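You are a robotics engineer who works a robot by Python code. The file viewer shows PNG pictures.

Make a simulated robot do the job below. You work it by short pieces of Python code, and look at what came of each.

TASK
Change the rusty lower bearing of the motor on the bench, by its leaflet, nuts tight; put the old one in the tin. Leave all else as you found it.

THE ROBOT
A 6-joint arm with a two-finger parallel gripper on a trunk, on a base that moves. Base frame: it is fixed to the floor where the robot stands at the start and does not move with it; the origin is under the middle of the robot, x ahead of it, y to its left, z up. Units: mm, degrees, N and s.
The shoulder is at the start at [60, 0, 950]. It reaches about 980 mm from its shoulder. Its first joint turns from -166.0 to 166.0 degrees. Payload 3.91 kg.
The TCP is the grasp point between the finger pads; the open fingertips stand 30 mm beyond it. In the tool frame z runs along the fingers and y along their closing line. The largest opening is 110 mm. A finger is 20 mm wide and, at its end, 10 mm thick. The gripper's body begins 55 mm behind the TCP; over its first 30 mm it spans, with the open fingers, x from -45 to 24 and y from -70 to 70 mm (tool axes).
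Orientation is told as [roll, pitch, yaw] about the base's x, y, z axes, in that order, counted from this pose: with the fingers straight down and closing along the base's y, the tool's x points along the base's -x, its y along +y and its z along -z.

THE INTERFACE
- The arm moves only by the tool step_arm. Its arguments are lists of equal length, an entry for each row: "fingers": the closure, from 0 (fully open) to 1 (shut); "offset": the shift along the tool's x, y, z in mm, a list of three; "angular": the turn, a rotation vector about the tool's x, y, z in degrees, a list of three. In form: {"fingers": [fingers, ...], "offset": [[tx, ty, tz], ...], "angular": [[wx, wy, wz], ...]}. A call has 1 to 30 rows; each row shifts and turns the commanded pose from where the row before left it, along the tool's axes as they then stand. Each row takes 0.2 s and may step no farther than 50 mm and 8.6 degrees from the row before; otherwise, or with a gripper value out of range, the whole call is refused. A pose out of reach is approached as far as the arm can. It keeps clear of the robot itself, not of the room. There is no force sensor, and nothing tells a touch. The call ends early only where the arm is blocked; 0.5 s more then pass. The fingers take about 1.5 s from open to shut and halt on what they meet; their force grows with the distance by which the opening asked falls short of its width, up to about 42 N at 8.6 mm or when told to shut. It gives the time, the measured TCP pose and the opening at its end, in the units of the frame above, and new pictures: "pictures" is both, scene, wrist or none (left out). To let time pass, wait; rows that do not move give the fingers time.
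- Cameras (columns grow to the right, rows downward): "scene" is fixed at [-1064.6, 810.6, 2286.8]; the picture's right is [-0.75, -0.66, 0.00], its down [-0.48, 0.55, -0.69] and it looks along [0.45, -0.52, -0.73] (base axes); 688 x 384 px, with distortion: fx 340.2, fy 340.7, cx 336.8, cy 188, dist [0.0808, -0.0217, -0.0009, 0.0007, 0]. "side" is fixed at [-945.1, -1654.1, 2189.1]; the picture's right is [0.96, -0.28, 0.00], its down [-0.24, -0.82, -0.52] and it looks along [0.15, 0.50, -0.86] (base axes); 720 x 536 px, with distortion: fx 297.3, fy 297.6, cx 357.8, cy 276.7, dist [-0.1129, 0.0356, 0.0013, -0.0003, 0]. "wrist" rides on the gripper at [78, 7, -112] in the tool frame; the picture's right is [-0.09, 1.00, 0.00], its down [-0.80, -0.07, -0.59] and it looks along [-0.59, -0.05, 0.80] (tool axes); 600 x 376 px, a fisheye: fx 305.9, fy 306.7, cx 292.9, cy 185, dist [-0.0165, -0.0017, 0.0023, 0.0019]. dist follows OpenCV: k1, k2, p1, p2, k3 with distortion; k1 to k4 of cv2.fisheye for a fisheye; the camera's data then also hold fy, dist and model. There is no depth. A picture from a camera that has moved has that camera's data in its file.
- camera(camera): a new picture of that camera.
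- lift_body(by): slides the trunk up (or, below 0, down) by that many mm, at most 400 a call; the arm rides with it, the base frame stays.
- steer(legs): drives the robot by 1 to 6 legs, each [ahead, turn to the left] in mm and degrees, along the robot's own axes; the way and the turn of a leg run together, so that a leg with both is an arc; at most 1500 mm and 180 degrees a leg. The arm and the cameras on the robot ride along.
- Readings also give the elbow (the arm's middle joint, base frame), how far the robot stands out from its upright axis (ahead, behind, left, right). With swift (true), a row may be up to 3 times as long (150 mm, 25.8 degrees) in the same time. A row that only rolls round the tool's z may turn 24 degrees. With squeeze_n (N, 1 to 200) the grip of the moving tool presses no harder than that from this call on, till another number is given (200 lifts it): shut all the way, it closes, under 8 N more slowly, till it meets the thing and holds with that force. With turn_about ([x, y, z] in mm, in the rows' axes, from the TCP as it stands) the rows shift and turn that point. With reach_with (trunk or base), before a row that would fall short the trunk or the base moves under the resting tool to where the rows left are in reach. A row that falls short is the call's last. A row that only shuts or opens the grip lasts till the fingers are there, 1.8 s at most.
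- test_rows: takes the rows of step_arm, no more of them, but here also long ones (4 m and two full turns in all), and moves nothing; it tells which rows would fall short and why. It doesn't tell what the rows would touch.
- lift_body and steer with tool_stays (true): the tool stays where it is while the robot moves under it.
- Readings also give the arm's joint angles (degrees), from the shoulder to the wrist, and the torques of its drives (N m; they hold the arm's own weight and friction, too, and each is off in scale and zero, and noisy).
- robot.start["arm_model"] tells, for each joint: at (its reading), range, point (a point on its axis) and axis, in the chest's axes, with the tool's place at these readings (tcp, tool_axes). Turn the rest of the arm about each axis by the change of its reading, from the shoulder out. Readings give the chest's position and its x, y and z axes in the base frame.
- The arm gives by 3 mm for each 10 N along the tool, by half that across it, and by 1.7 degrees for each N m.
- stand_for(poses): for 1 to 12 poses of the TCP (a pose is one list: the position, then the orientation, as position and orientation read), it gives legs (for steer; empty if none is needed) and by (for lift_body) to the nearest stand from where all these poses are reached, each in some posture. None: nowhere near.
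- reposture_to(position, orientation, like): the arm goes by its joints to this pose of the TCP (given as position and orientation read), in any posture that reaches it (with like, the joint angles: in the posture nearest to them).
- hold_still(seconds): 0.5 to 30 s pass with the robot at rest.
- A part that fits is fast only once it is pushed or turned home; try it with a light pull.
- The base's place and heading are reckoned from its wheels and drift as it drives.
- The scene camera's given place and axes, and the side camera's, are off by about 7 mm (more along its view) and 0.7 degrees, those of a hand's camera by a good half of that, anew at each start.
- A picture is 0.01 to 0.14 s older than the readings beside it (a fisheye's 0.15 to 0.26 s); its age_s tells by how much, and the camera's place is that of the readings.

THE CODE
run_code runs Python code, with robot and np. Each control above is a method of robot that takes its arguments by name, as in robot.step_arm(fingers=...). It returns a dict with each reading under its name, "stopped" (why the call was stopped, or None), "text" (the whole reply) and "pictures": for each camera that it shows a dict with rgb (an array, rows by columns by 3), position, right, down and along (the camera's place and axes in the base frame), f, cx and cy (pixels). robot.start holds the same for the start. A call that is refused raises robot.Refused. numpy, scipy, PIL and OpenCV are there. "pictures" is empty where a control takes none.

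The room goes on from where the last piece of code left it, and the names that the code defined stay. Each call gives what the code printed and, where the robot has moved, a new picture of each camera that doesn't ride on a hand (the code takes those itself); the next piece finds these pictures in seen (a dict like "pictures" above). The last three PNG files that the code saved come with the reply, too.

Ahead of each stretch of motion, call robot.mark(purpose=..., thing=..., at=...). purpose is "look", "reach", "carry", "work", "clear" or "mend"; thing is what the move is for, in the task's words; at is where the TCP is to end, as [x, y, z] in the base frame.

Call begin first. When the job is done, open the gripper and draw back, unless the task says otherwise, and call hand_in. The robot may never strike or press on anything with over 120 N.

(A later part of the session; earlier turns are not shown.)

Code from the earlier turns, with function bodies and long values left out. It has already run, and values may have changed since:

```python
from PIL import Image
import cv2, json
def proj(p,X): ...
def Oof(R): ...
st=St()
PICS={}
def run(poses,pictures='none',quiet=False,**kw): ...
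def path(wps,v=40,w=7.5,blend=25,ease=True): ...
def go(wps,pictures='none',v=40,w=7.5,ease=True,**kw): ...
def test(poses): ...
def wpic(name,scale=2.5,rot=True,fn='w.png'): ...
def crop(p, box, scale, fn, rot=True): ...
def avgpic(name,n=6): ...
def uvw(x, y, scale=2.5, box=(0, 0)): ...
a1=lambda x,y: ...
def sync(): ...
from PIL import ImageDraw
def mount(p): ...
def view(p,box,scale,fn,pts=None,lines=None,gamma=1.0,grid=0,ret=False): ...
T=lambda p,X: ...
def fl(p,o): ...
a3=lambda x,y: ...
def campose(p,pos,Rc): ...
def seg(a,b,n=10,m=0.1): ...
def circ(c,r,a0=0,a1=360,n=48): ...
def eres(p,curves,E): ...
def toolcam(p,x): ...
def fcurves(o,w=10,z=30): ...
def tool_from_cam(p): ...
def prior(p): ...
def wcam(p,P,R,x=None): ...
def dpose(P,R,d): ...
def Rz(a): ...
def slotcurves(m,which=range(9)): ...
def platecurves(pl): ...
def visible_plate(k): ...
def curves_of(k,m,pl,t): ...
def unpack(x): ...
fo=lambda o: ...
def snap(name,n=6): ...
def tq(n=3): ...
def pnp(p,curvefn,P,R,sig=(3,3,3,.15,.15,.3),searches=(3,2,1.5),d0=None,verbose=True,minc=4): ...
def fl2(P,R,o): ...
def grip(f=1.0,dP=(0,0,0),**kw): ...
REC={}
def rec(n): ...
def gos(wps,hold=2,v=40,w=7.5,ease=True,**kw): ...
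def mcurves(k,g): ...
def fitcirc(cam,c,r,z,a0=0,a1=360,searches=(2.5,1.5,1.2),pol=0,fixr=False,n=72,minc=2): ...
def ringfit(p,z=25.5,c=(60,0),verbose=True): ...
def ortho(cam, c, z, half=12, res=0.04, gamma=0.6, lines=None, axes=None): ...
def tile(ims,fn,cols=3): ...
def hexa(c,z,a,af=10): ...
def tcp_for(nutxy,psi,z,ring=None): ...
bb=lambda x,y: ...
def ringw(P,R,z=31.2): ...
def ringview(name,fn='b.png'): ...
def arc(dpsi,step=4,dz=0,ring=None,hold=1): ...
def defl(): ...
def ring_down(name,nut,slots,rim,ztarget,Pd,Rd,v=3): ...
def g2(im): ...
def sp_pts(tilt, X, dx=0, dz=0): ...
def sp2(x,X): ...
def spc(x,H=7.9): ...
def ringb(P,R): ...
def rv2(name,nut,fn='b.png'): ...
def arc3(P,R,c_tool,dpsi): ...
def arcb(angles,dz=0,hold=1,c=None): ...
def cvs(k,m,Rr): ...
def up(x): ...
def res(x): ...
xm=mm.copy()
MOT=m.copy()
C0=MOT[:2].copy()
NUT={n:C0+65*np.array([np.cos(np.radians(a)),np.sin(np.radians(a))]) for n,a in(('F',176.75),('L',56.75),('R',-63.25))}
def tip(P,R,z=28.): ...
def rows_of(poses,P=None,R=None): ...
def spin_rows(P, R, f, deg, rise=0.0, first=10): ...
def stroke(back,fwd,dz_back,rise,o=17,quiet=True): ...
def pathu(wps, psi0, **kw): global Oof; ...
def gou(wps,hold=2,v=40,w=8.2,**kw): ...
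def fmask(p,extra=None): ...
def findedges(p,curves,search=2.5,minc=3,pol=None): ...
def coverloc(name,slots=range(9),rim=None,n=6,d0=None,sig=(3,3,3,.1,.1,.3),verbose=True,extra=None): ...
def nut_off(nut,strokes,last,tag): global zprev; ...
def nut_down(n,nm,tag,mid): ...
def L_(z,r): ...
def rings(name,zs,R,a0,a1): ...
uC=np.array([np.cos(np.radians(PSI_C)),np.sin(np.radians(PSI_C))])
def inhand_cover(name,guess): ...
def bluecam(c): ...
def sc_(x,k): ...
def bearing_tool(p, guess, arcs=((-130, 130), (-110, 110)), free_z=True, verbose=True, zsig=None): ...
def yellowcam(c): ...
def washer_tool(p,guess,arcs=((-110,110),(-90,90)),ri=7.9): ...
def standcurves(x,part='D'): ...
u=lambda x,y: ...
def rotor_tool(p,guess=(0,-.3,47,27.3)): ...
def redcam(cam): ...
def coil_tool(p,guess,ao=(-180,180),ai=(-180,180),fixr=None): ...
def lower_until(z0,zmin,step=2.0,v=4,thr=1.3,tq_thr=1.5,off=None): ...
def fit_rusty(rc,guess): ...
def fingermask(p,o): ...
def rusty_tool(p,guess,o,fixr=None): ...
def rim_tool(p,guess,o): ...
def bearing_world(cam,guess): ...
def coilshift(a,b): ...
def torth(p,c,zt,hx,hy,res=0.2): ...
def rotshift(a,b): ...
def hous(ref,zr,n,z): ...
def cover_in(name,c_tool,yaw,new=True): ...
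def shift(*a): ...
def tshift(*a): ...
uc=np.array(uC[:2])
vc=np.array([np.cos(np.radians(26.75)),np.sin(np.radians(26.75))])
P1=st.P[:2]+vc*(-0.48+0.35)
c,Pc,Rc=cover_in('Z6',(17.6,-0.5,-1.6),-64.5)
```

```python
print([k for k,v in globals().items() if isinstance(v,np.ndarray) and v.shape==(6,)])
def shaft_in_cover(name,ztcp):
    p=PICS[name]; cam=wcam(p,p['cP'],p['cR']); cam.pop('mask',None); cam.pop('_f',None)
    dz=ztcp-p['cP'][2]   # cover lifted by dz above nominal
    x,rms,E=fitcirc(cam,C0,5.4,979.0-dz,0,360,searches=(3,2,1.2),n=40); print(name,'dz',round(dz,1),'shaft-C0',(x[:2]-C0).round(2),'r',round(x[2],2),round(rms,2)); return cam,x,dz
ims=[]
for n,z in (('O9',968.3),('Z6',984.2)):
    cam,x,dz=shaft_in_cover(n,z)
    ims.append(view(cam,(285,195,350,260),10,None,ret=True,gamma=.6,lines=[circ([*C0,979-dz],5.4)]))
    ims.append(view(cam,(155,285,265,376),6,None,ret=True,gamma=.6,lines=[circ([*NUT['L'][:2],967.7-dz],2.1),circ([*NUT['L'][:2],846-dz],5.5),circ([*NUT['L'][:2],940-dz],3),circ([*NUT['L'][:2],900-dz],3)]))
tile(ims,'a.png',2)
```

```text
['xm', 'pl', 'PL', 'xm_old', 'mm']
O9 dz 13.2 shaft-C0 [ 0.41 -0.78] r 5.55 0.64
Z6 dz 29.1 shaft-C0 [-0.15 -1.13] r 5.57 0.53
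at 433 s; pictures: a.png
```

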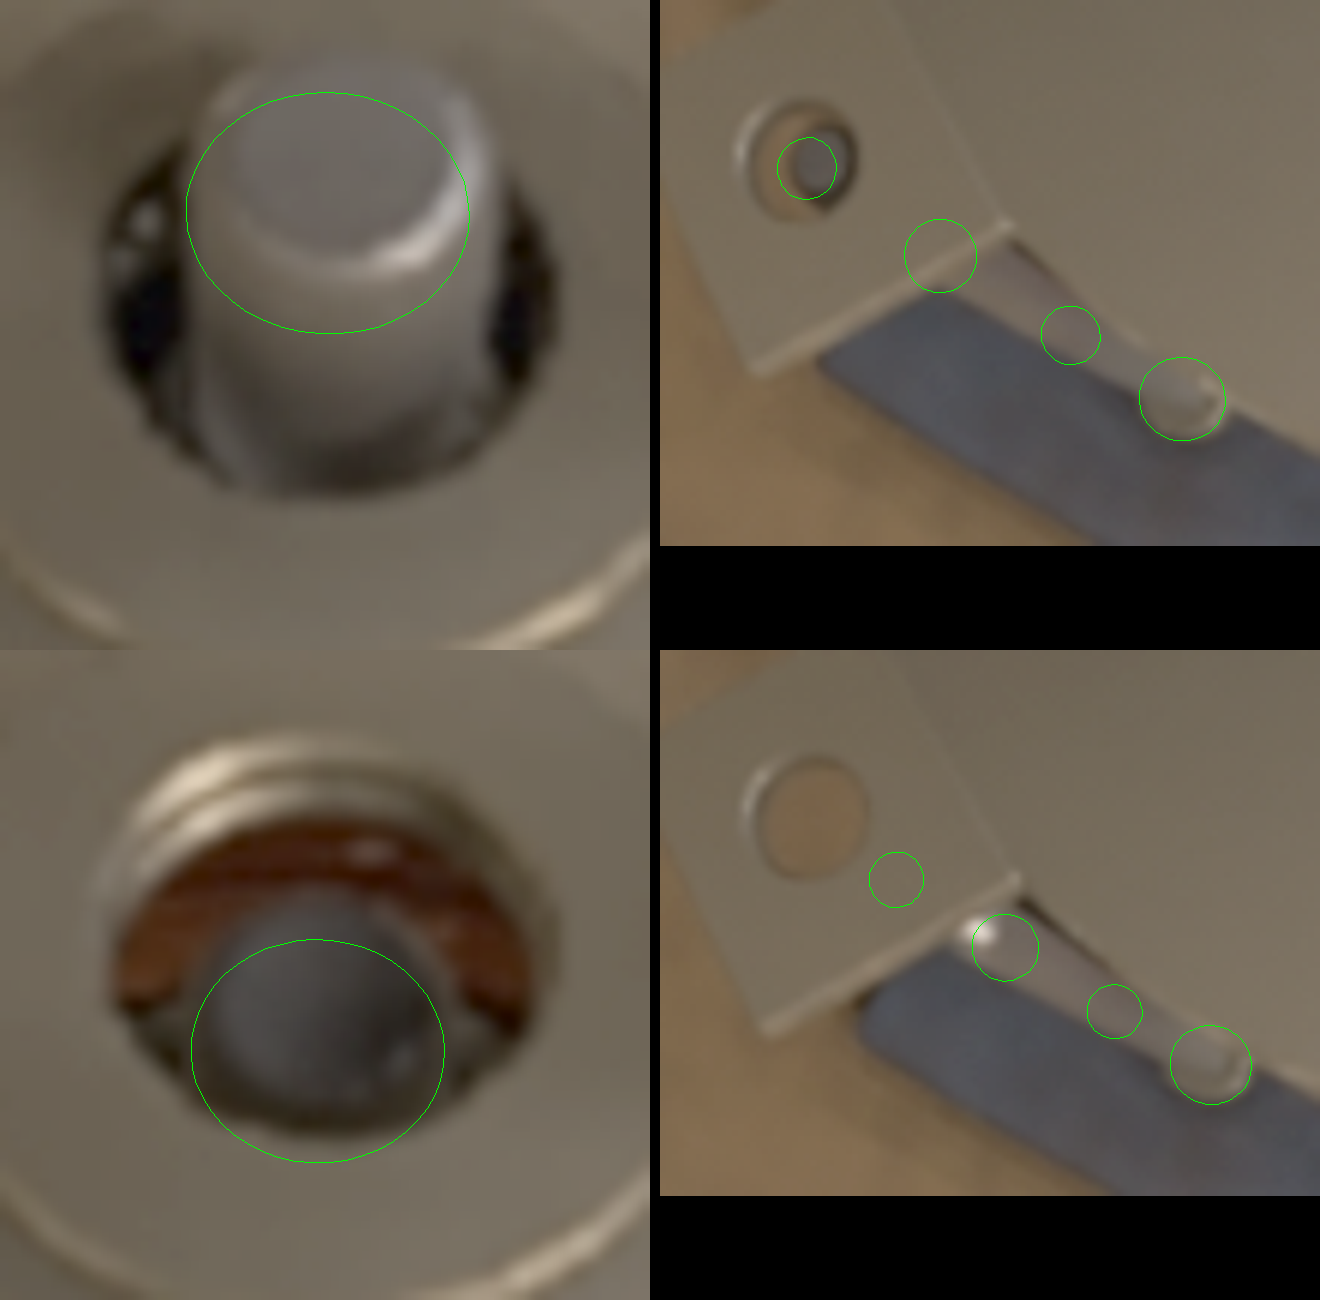

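```python
robot.mark(purpose="work",thing="cover",at=[588.6,113.2,955])
r=gou([((588.6,113.2,973.5),None,1.0,4)],hold=2)
c,Pc,Rc=cover_in('Z7',(17.6,-0.5,-1.6),-64.5)
def cover_views(n,z):
    p=PICS[n]; cam=wcam(p,p['cP'],p['cR']); dz=z-p['cP'][2]; o=[]
    for k in 'LF':
        o.append(ortho(cam,NUT[k][:2],967.7-dz,half=7,res=0.035,lines=[circ([*NUT[k][:2],0],2.1)]))
    o.append(ortho(cam,C0,980.5-dz,half=14,res=0.07,lines=[circ([*C0,0],5.4)]))
    return o
tile(cover_views('O7',954.9)+cover_views('O9',968.3)+cover_views('Z7',r['position'][2]),'a.png',3)
```

```text
t 433.9 pos [588.0, 113.9, 974.0] ori [-0.1, 0.0, -64.3] open 109.3 stopped None
  cmd [588.6 113.2 973.5] [  0.    0.  -64.6]  q [-15.8, 6.8, 0.0, 115.2, 0.0, 58.2, 80.0]  tq [0.4, -17.91, -0.28, -10.43, 0.18, 0.06, 0.05] chest [125.4, 1.3, 948.6]
Z7 cover in hand [17.56 -0.51 -1.63] [  0.09  -0.21 -64.51] open 109.3
at 434 s; pictures: scene, side, a.png
```

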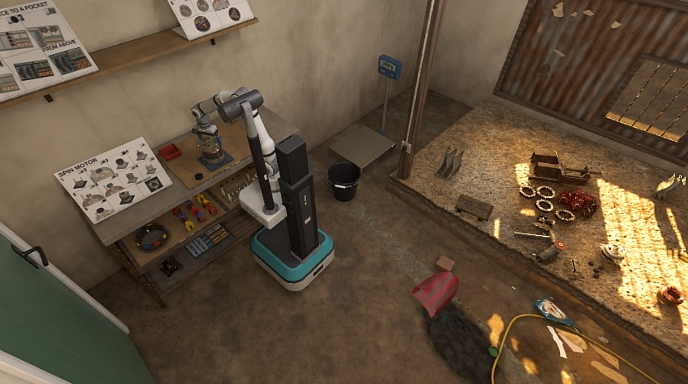

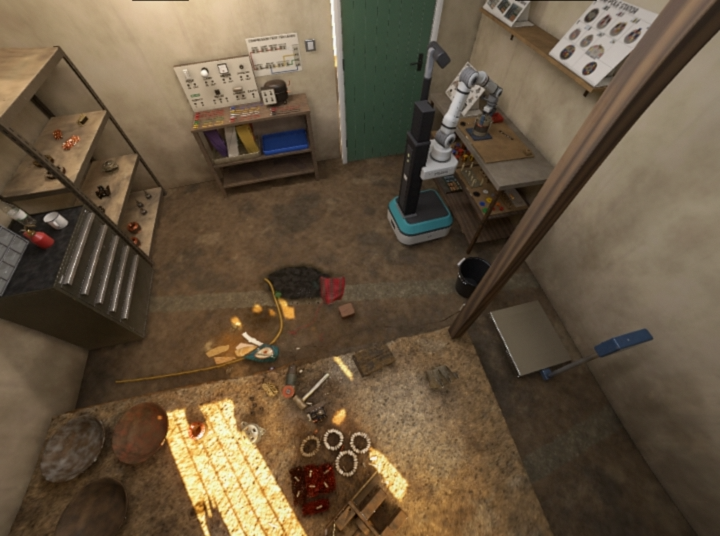

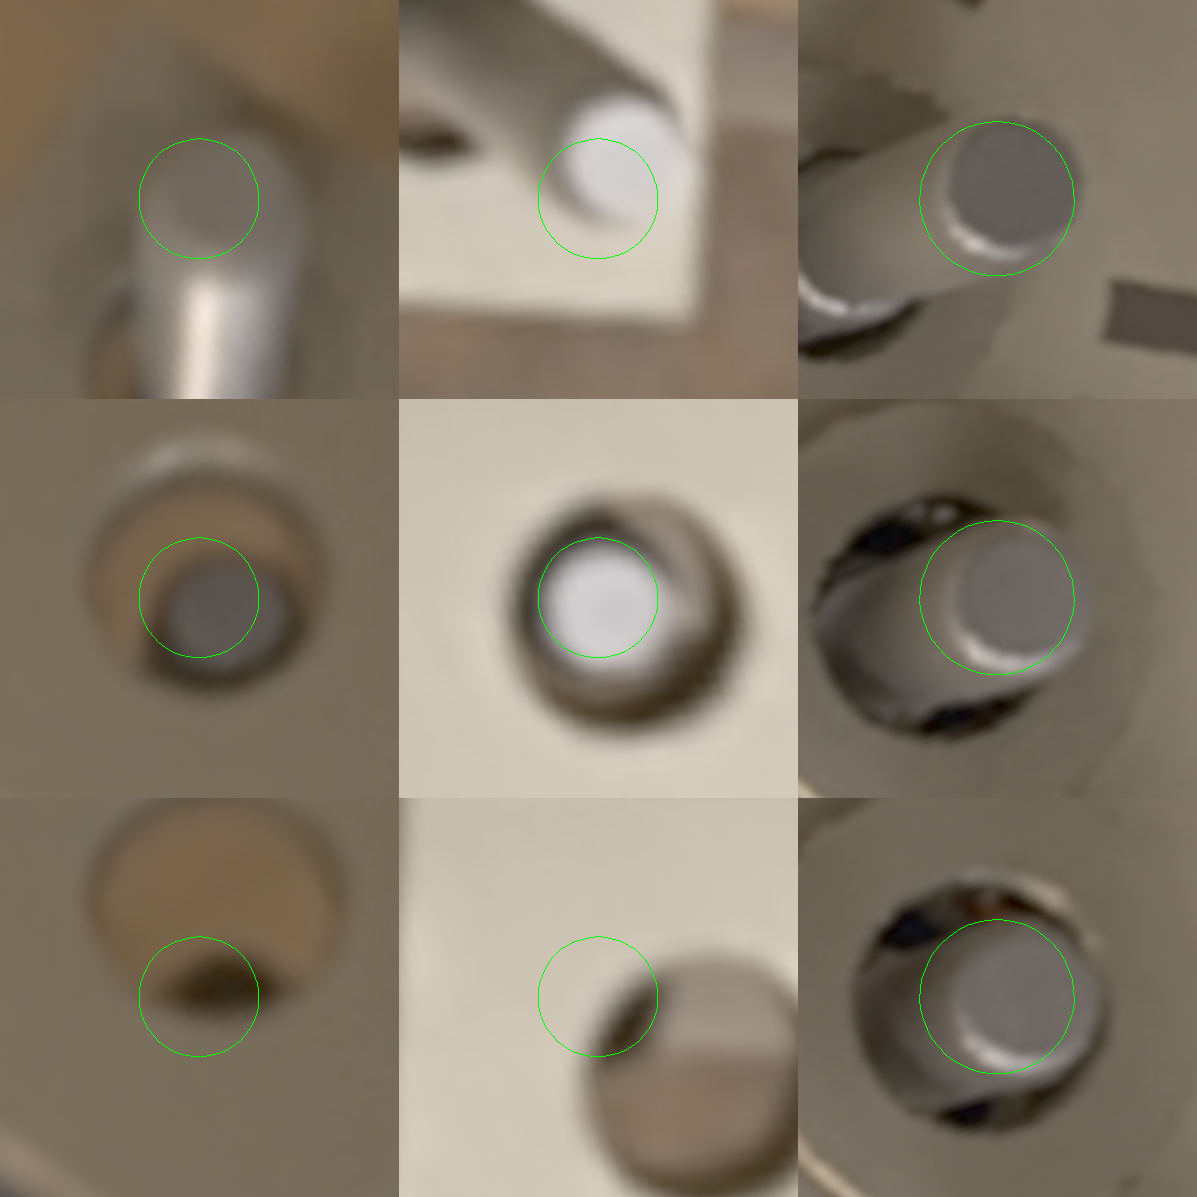

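```python
r=gou([((588.2,112.6,972.5),(0,0,-64.85),1.0,2),((588.2,112.6,965),(0,0,-64.85),1.0,2.5)],hold=2)
c,Pc,Rc=cover_in('Z8',(17.6,-0.5,-1.6),-64.5)
tile(cover_views('O9',968.3)+cover_views('Z8',r['position'][2]),'a.png',3)
```

```text
t 435.5 pos [586.8, 113.4, 965.0] ori [-0.1, -0.1, -64.7] open 109.3 stopped None
  cmd [588.2 112.6 965. ] [  0.     0.   -64.85]  q [-15.7, 7.2, 0.0, 116.1, -0.2, 56.8, 80.6]  tq [-0.09, -17.78, -0.27, -10.14, 0.1, 0.09, 0.05] chest [125.3, 1.3, 948.6]
Z8 cover in hand [17.56 -0.51 -1.62] [  0.08  -0.21 -64.51] open 109.3
at 436 s; pictures: scene, side, a.png
```

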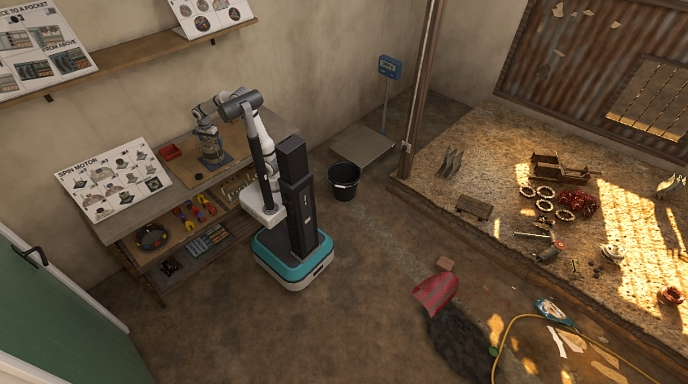

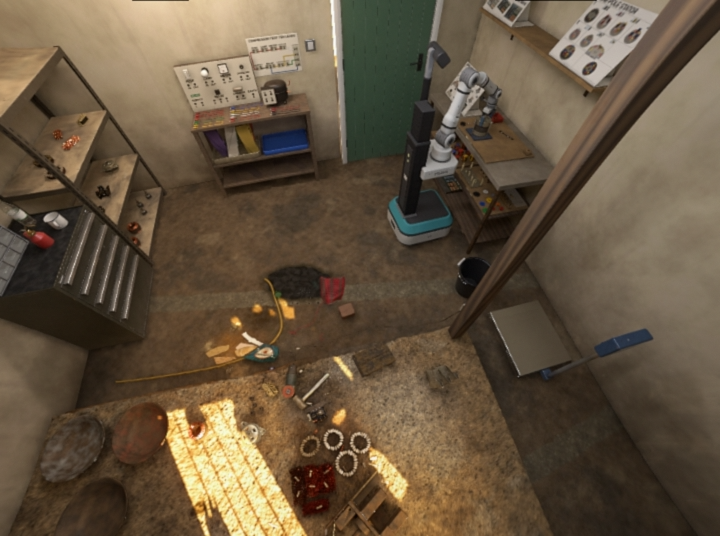

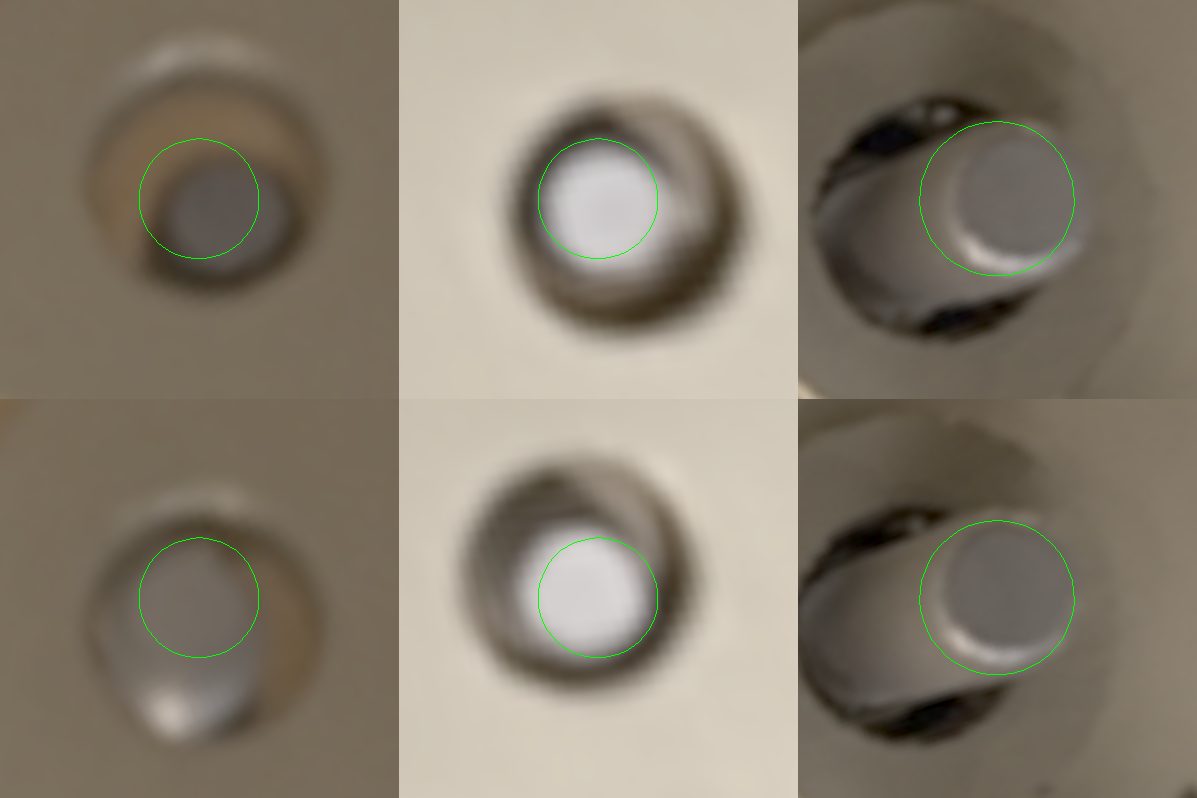

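```python
r=lower_until(960,951,step=3,v=2.5,thr=1.5,tq_thr=1.6,off=0.2)
c,Pc,Rc=cover_in('Z9',(17.6,-0.5,-1.6),-64.5)
tile(cover_views('O7',954.9)+cover_views('Z9',PICS['Z9']['cP'][2]),'a.png',3)
tile([view(PICS[n],(130,100,510,376),2,None,ret=True,gamma=.7) for n in ('O7','Z9')],'b.png',2)
```

```text
cmd z 960 pos [586.8, 113.6, 959.9] short -0.3 dtq [ 0.7  -0.44  0.05  0.08  0.06 -0.07 -0.02] open 109.3
cmd z 957 pos [587.9, 112.4, 958.0] short 0.8 dtq [ 0.28 -0.26 -0.05  0.04  0.05 -0.03 -0.05] open 109.3
cmd z 954 pos [587.8, 114.6, 954.1] short -0.1 dtq [ 0.1   1.61  0.15  0.9  -0.09 -0.27  0.01] open 109.3
cmd z 951 pos [587.7, 114.5, 954.0] short 2.8 dtq [ 0.18  4.79 -0.02  3.35  0.01 -0.46 -0.05] open 109.2
Z9 cover in hand [17.67 -0.5  -1.64] [  0.08  -0.19 -64.6 ] open 109.2
at 440 s; pictures: scene, side, a.png, b.png
```

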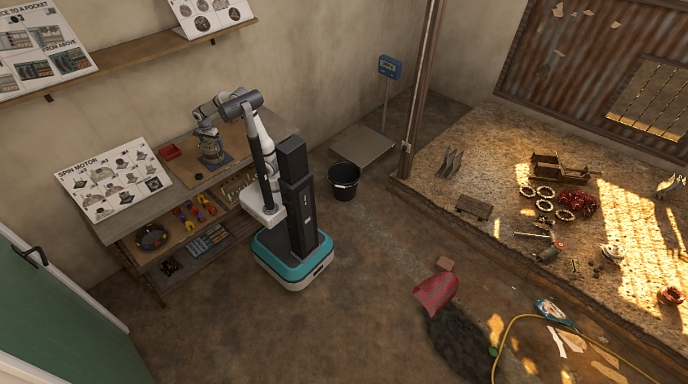

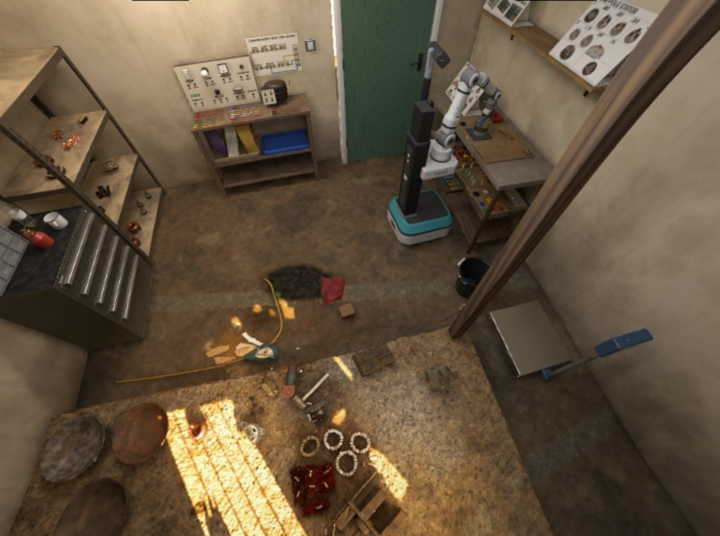

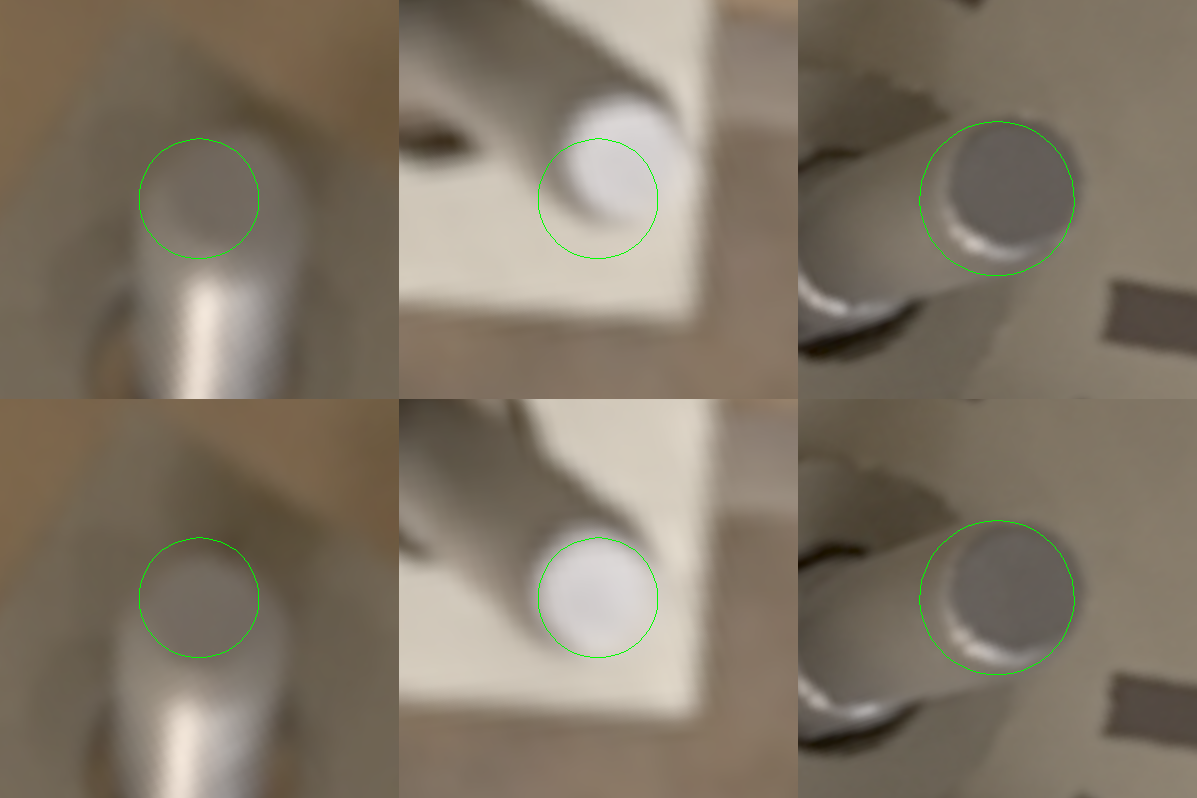

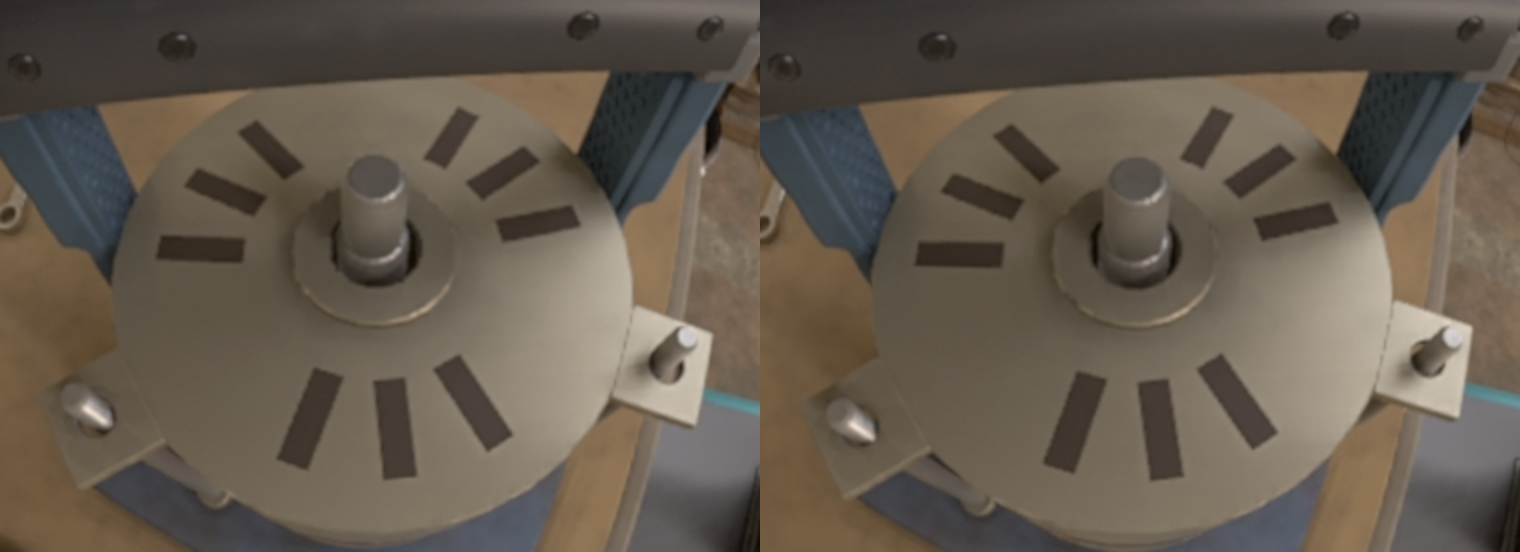

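```python
rec('cover_back')
for k in ('nutR_free','nutL_free','nutF_free'): print(k,REC[k]['P'],Oof(REC[k]['R']),REC[k]['meas'],REC[k]['o'])
robot.mark(purpose="clear",thing="cover",at=[592,105,1018])
Pn=np.array([588.2,112.6,954.4])
r=run([(Pn,st.R.copy(),1.0)]+[(Pn,st.R.copy(),0.0)]*2,quiet=True)
u2=np.array([np.cos(np.radians(-64.7)),np.sin(np.radians(-64.7))])
r=gou([((*(Pn[:2]+8*u2),954.8),None,0.0,3)],hold=1)
c,Pc,Rc=cover_in('Z10',(25.6,-0.5,-1.6),-64.5)
tile(cover_views('Z10',PICS['Z10']['cP'][2]),'b.png',3)
r=gou([((*(Pn[:2]+8*u2),1018),None,0.0,22)],hold=0,quiet=True)
robot.mark(purpose="reach",thing="nut",at=[624,285,861.7])
r=gou([((618,268,1018),(0,0,-8),fo(30),45),((624,285,960),(0,0,0),fo(22),40),((624,285,880),(0,0,0),fo(22),28)],hold=3)
p=snap('a1'); view(p,(240,170,400,376),4.5,'a.png',gamma=.7)
for n in ['J1','J2','J3','K1','K2','M1','M2','M3','N1','N2','I1','I2','H5','H6','H7']: print(n,PICS[n]['cmdP'],Oof(PICS[n]['cmdR']).round(1),PICS[n]['opening'])
```

```text
nutR_free [608.93  70.3  993.21] [  0.    0.  176.6] [607.2  71.6 993.6] 9.3
nutL_free [616.71 184.34 993.58] [  0.   0. 160.] [613.9 184.3 994.3] 9.1
nutF_free [515.64 133.07 993.34] [  0.   0. 160.] [514.3 133.8 993.2] 9.2
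t 441.3 pos [589.5, 105.8, 955.6] ori [-0.1, 0.0, -64.8] open 109.9 stopped None
  cmd [591.62 105.37 954.8 ] [  0.     0.   -64.85]  q [-14.6, 8.0, 0.0, 116.9, -0.1, 55.1, 79.4]  tq [0.45, -15.39, -0.21, -7.93, -0.01, -0.1, 0.02] chest [125.1, 1.2, 948.6]
Z10 cover in hand [25.08 -0.36 -1.82] [ -0.04  -0.18 -64.67] open 109.9
t 445.9 pos [622.6, 283.4, 880.5] ori [0.0, -0.2, 0.2] open 21.8 stopped None
  cmd [624. 285. 880.] [0. 0. 0.]  q [-33.0, 26.3, 0.0, 103.2, 0.0, 50.3, 32.9]  tq [0.49, -23.02, -0.2, -8.13, 0.03, 0.11, 0.07] chest [125.2, 1.2, 948.6]
J1 [ 616.16  182.5  1001.2 ] [   0.    0. -140.] 19.6
J2 [616.71 184.34 987.18] [   0.    0. -140.] 9.1
J3 [616.71 184.34 993.58] [  0.   0. 160.] 9.1
K1 [597.  285.  861.5] [0. 0. 0.] 9.1
K2 [597.  285.  861.5] [0. 0. 0.] 19.6
M1 [ 515.82  133.52 1001.2 ] [   0.    0. -140.] 19.9
M2 [515.64 133.07 986.94] [   0.    0. -140.] 9.2
M3 [515.64 133.07 993.34] [  0.   0. 160.] 9.2
N1 [624.  285.  861.5] [0. 0. 0.] 9.2
N2 [624.  285.  861.5] [0. 0. 0.] 20.0
I1 [570.  285.  861.5] [0. 0. 0.] 9.3
I2 [570.  285.  861.5] [0. 0. 0.] 19.6
H5 [608.93  70.3  991.51] [  0.    0.  176.6] 9.3
H6 [608.93  70.3  992.36] [  0.    0.  176.6] 9.3
H7 [608.93  70.3  993.21] [  0.    0.  176.6] 9.3
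at 446 s; pictures: scene, side, b.png, a.png
```

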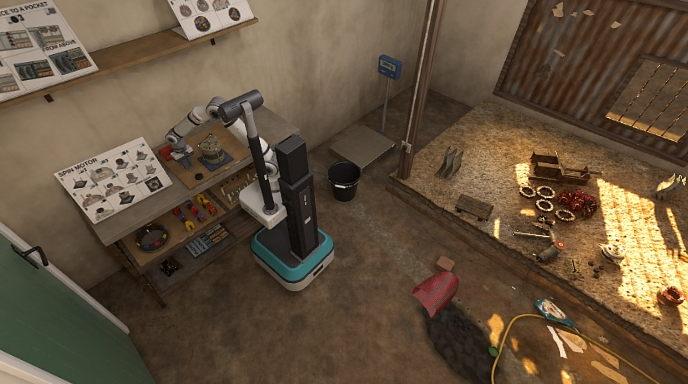

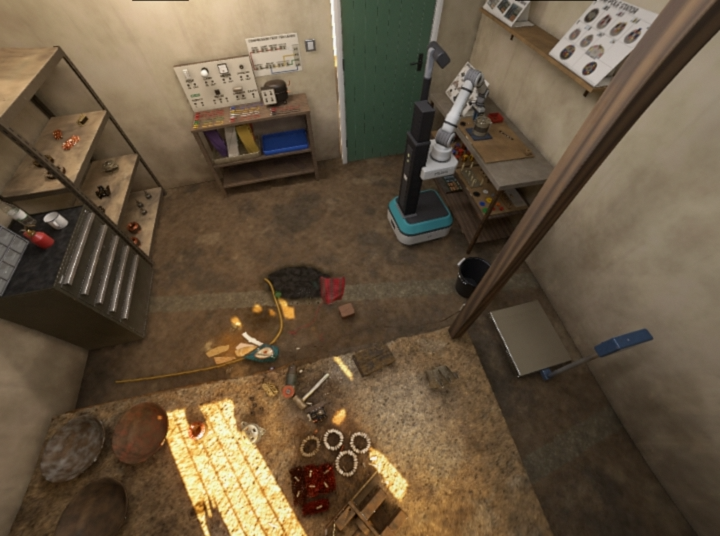

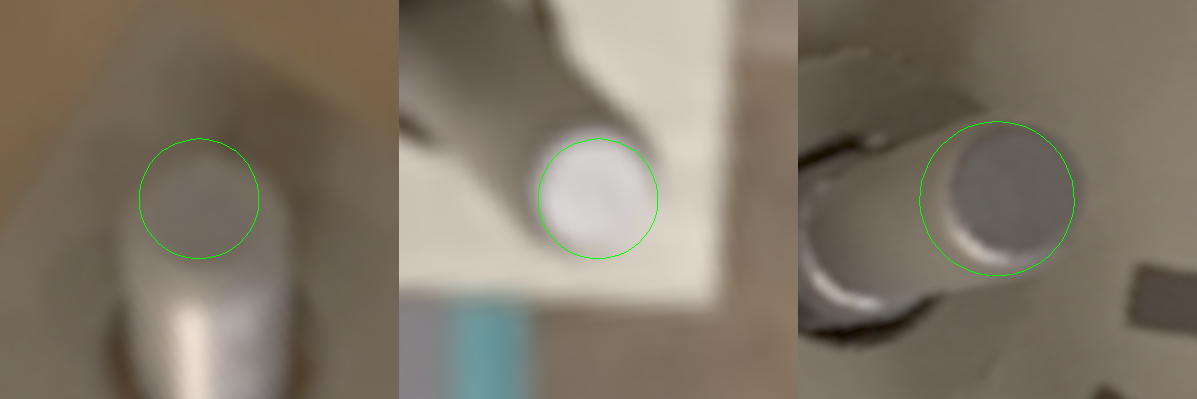

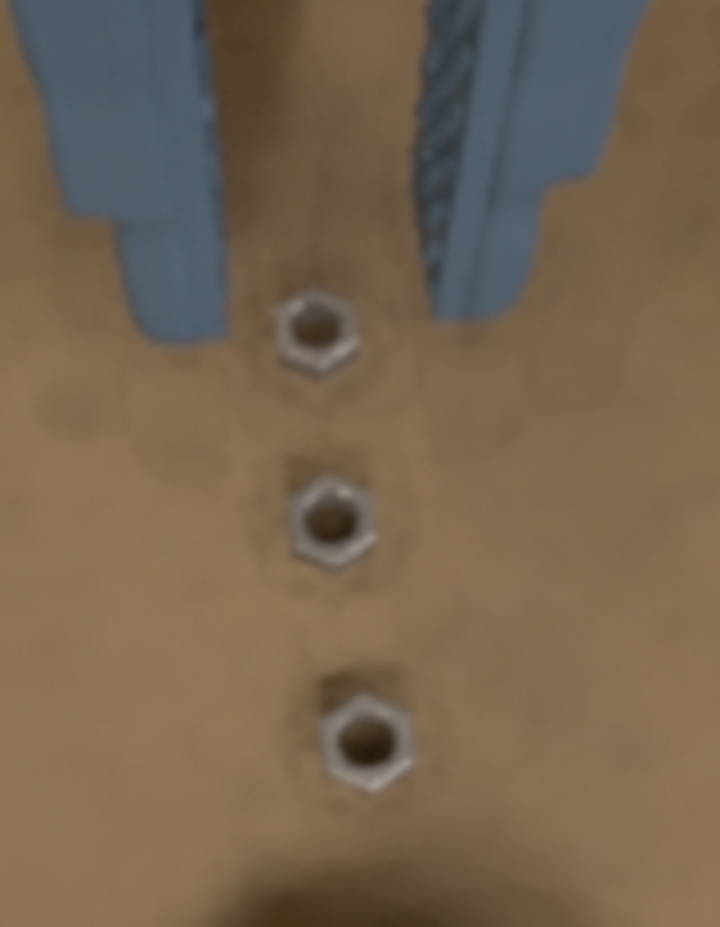

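```python
def tortho(p,c,zt,half=9,res=0.045,gamma=.7,lines=None):
    # tool-frame top view as the camera sees it: up = -x_tool, left = +y_tool
    tc=toolcam(p,xm); n=int(2*half/res); u=(np.arange(n)-n/2+.5)*res
    X=np.stack([c[0]+u[:,None]+0*u[None,:],c[1]-u[None,:]+0*u[:,None],np.full((n,n),zt)],-1)
    uv=proj(tc,X.reshape(-1,3)).reshape(n,n,2).astype(np.float32)
    a=cv2.remap(p['rgb'].astype(np.float32),uv[...,0],uv[...,1],cv2.INTER_CUBIC)
    im=Image.fromarray((np.clip(a/255,0,1)**gamma*255).astype(np.uint8)); d=ImageDraw.Draw(im)
    for L in (lines or []): d.line([((c[1]-q[1])/res+n/2-.5,(q[0]-c[0])/res+n/2-.5) for q in L],fill=(0,255,0))
    return im
def hexl(c,a=0): return np.array([[c[0]+5.77*np.cos(np.radians(a+60*k)),c[1]+5.77*np.sin(np.radians(a+60*k)),0] for k in range(7)])
ims=[]
for n,zt in (('a1',880.3-837.1),('N1',25),('N2',25),('M2',25),('M3',25.5),('J3',25.5)):
    ims.append(tortho(PICS[n],(0,-.3),zt,lines=[hexl((0,-.3)),circ([0,-.3,0],3)]))
tile(ims,'a.png',3)
```

```text
at 446 s; pictures: a.png
```

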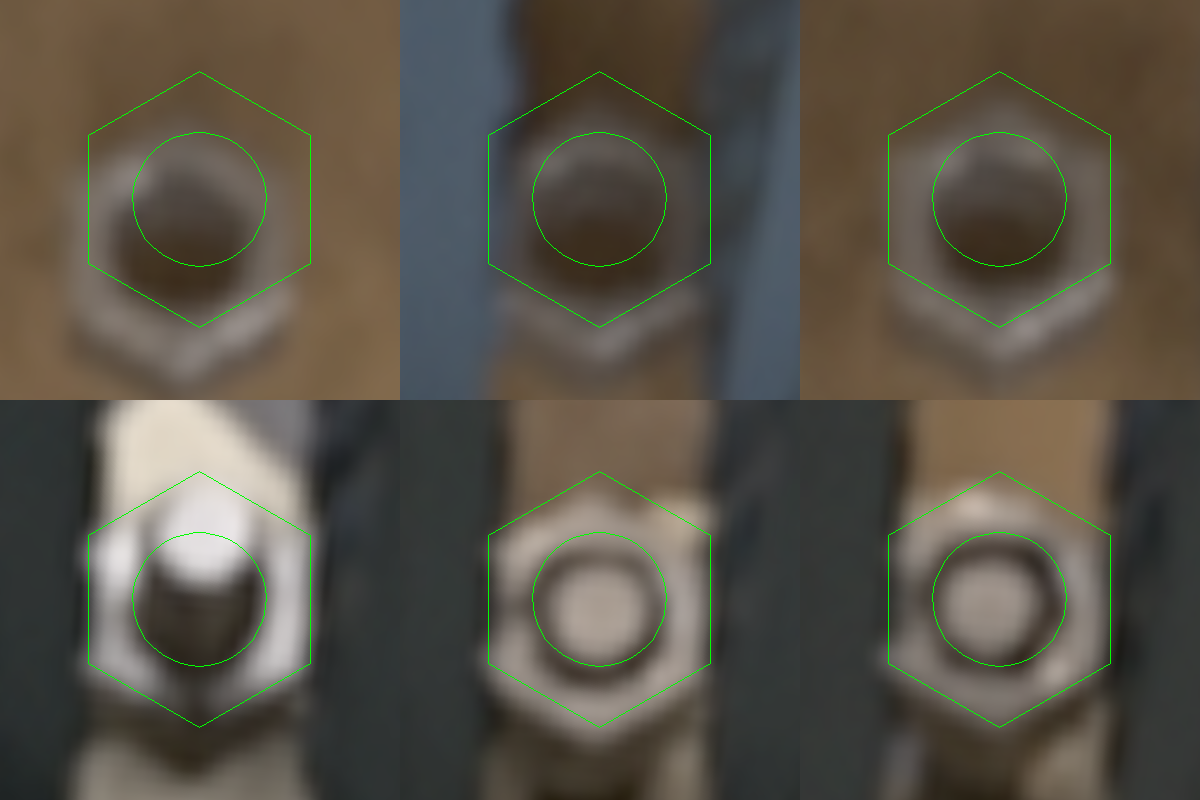

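```python
r=gou([((622.4,285.6,862.0),None,fo(19),7)],hold=1)
r=grip(1.0); r=run([(st.P,st.R,1.0)],quiet=True); p=snap('a2')
tile([tortho(PICS[n],(0,-.3),25.3,lines=[hexl((0,-.3)),circ([0,-.3,0],3)]) for n in ('a2','N1','M3')],'a.png',3)
```

```text
t 447.0 pos [623.0, 285.6, 863.7] ori [0.0, -0.1, 0.2] open 19.6 stopped None
  cmd [622.4 285.6 862. ] [0. 0. 0.]  q [-33.2, 27.7, 0.0, 104.0, 0.0, 48.1, 33.1]  tq [-0.27, -22.88, -0.14, -7.51, 0.05, -0.07, 0.05] chest [125.2, 1.3, 948.6]
t 447.8 pos [623.1, 285.7, 863.4] ori [0.0, -0.1, 0.2] open 9.1 stopped None
  cmd [622.4 285.6 862. ] [0. 0. 0.]  q [-33.2, 27.8, 0.0, 104.0, 0.0, 48.1, 33.1]  tq [0.13, -22.64, -0.12, -7.74, 0.02, 0.04, 0.01] chest [125.2, 1.2, 948.6]
at 448 s; pictures: scene, side, a.png
```

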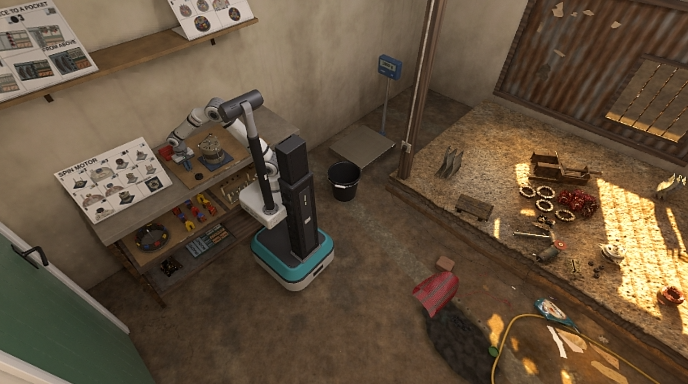

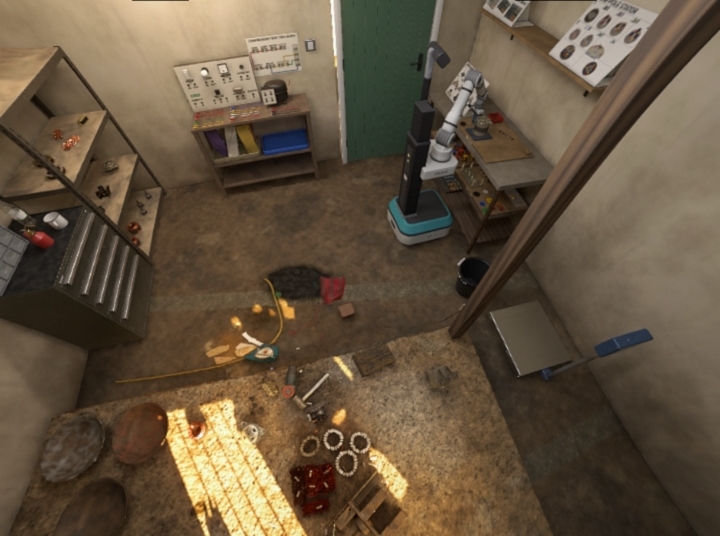

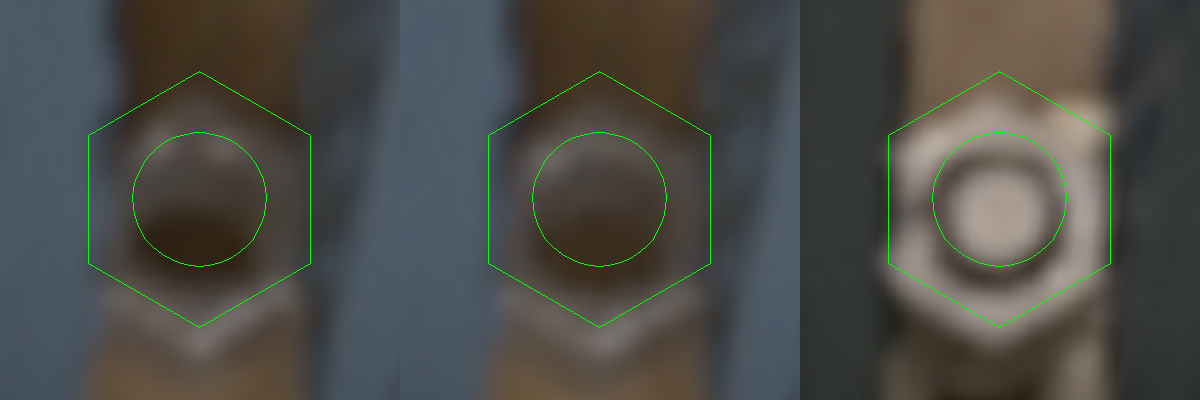

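```python
robot.mark(purpose="carry",thing="nut",at=[515.6,133.1,993])
r=gou([((622.4,285.6,925),(0,0,12),1.0,32),((606,262,1012),(0,0,55),1.0,32),((520,140,1014),(0,0,148),1.0,32),((515.6,133.1,1002),(0,0,160),1.0,8)],hold=3)
p=snap('a3'); z=r['position'][2]
tile([tortho(p,(0,-.3),25.6,lines=[hexl((0,-.3)),circ([0,-.3,0],3)]),tortho(p,(0,-.3),z-967.7,lines=[circ([0,-.3,0],2.1)]),tortho(p,(0,-.3),z-956.7,half=16,res=.08,lines=[circ([0,-.3,0],4)]),
      tortho(PICS['M3'],(0,-.3),25.6,lines=[hexl((0,-.3)),circ([0,-.3,0],3)]),tortho(PICS['M3'],(0,-.3),993.3-967.7,lines=[circ([0,-.3,0],2.1)]),tortho(PICS['M3'],(0,-.3),993.3-956.7,half=16,res=.08,lines=[circ([0,-.3,0],4)])],'a.png',3)
view(p,(0,0,600,376),2,'b.png',gamma=.7)
```

```text
t 453.2 pos [514.0, 133.1, 1004.2] ori [-0.1, 0.1, 160.0] open 9.1 stopped None
  cmd [ 515.6  133.1 1002. ] [  0.   0. 160.]  q [-22.0, -3.8, 0.0, 122.3, 0.0, 61.3, -138.0]  tq [0.27, -9.8, -0.12, -9.05, 0.0, 0.11, 0.06] chest [125.1, 1.2, 948.6]
at 453 s; pictures: scene, side, a.png, b.png
```

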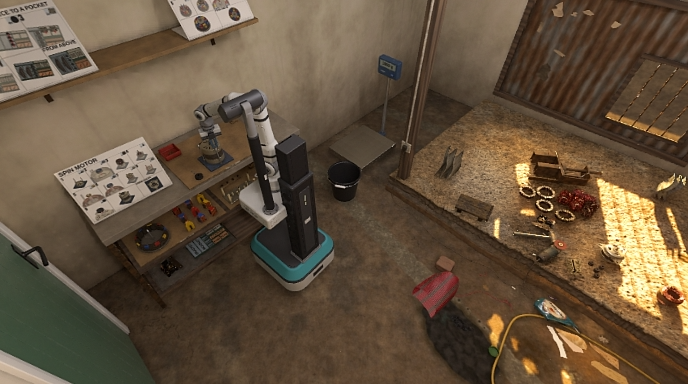

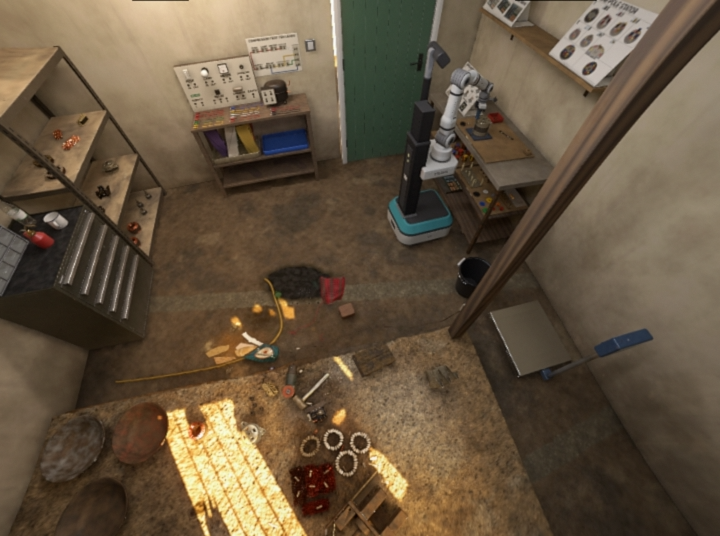

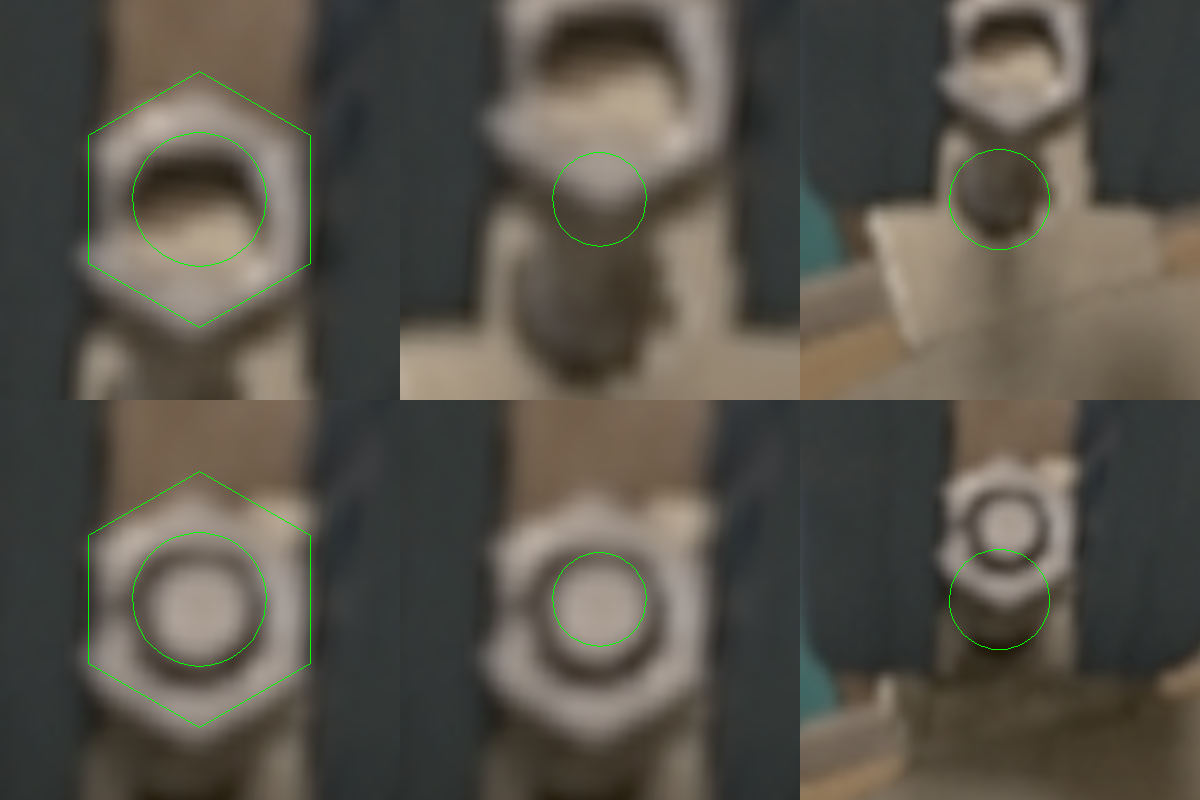

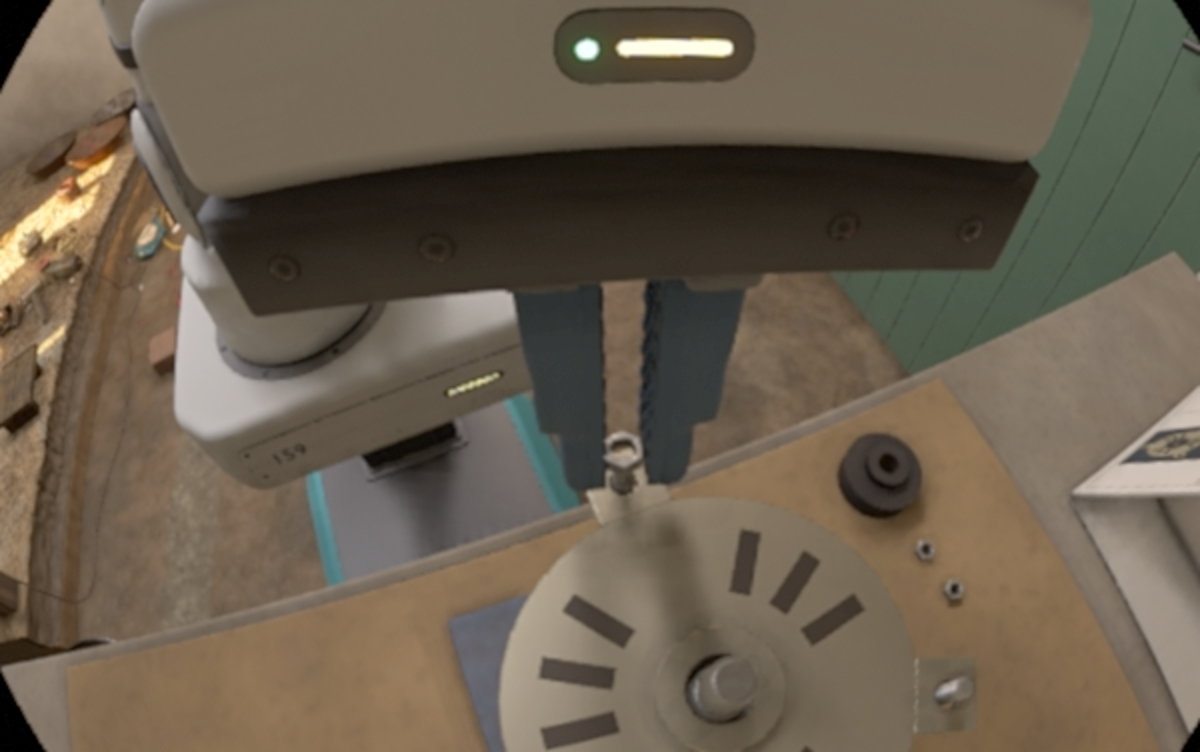

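```python
def stud_in(name,k,new=False,slots=range(9)):
    p=snap(name,6) if new else PICS[name]; P,R=prior(p); p['mask']=fmask(p); p.pop('_f',None)
    Pd,Rd=pnp(p,slotcurves(MOT,slots),P,R,sig=(3,3,3,.1,.1,.3),verbose=False)
    s=Rd.T@(np.r_[NUT[k][:2],967.7]-Pd); print(name,'stud',k,'in tool',s.round(2),'TCP',Pd.round(2),'yaw',round(Oof(Rd)[2],2)); p['P']=Pd;p['R']=Rd; return s
for n in ('M2','M3','a3'): s=stud_in(n,'F')
```

```text
M2 stud F in tool [-0.43 -0.38 19.86] TCP [515.   132.77 987.56] yaw -139.87
M3 stud F in tool [ 0.37 -0.23 25.04] TCP [513.94 132.65 992.74] yaw 160.08
a3 stud F in tool [-0.64 -0.54 35.37] TCP [ 514.74  132.04 1003.07] yaw 160.1
at 453 s; pictures: none, as the robot has not moved
```

```python
robot.mark(purpose="work",thing="nut",at=[514.9,133.6,988])
r=gou([((514.9,133.6,999.5),None,1.0,2),((514.9,133.6,993.5),None,1.0,2)],hold=2)
s=stud_in('a4','F',new=True)
def nutviews(n,zt=25.6): return tortho(PICS[n],(0,-.3),zt,lines=[hexl((0,-.3)),circ([0,-.3,0],3)])
tile([nutviews(n) for n in ('a3','a4','M3')],'a.png',3)
```

```text
t 454.9 pos [513.3, 134.7, 993.7] ori [-0.1, 0.1, 159.9] open 9.1 stopped None
  cmd [514.9 133.6 993.5] [  0.   0. 160.]  q [-22.1, -3.4, 0.0, 123.4, 0.0, 59.8, -137.9]  tq [0.32, -10.04, -0.19, -8.66, 0.0, 0.03, 0.04] chest [125.1, 1.2, 948.6]
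a4 stud F in tool [ 0.54 -0.44 26.59] TCP [513.71 132.55 994.29] yaw 160.06
at 455 s; pictures: scene, side, a.png
```

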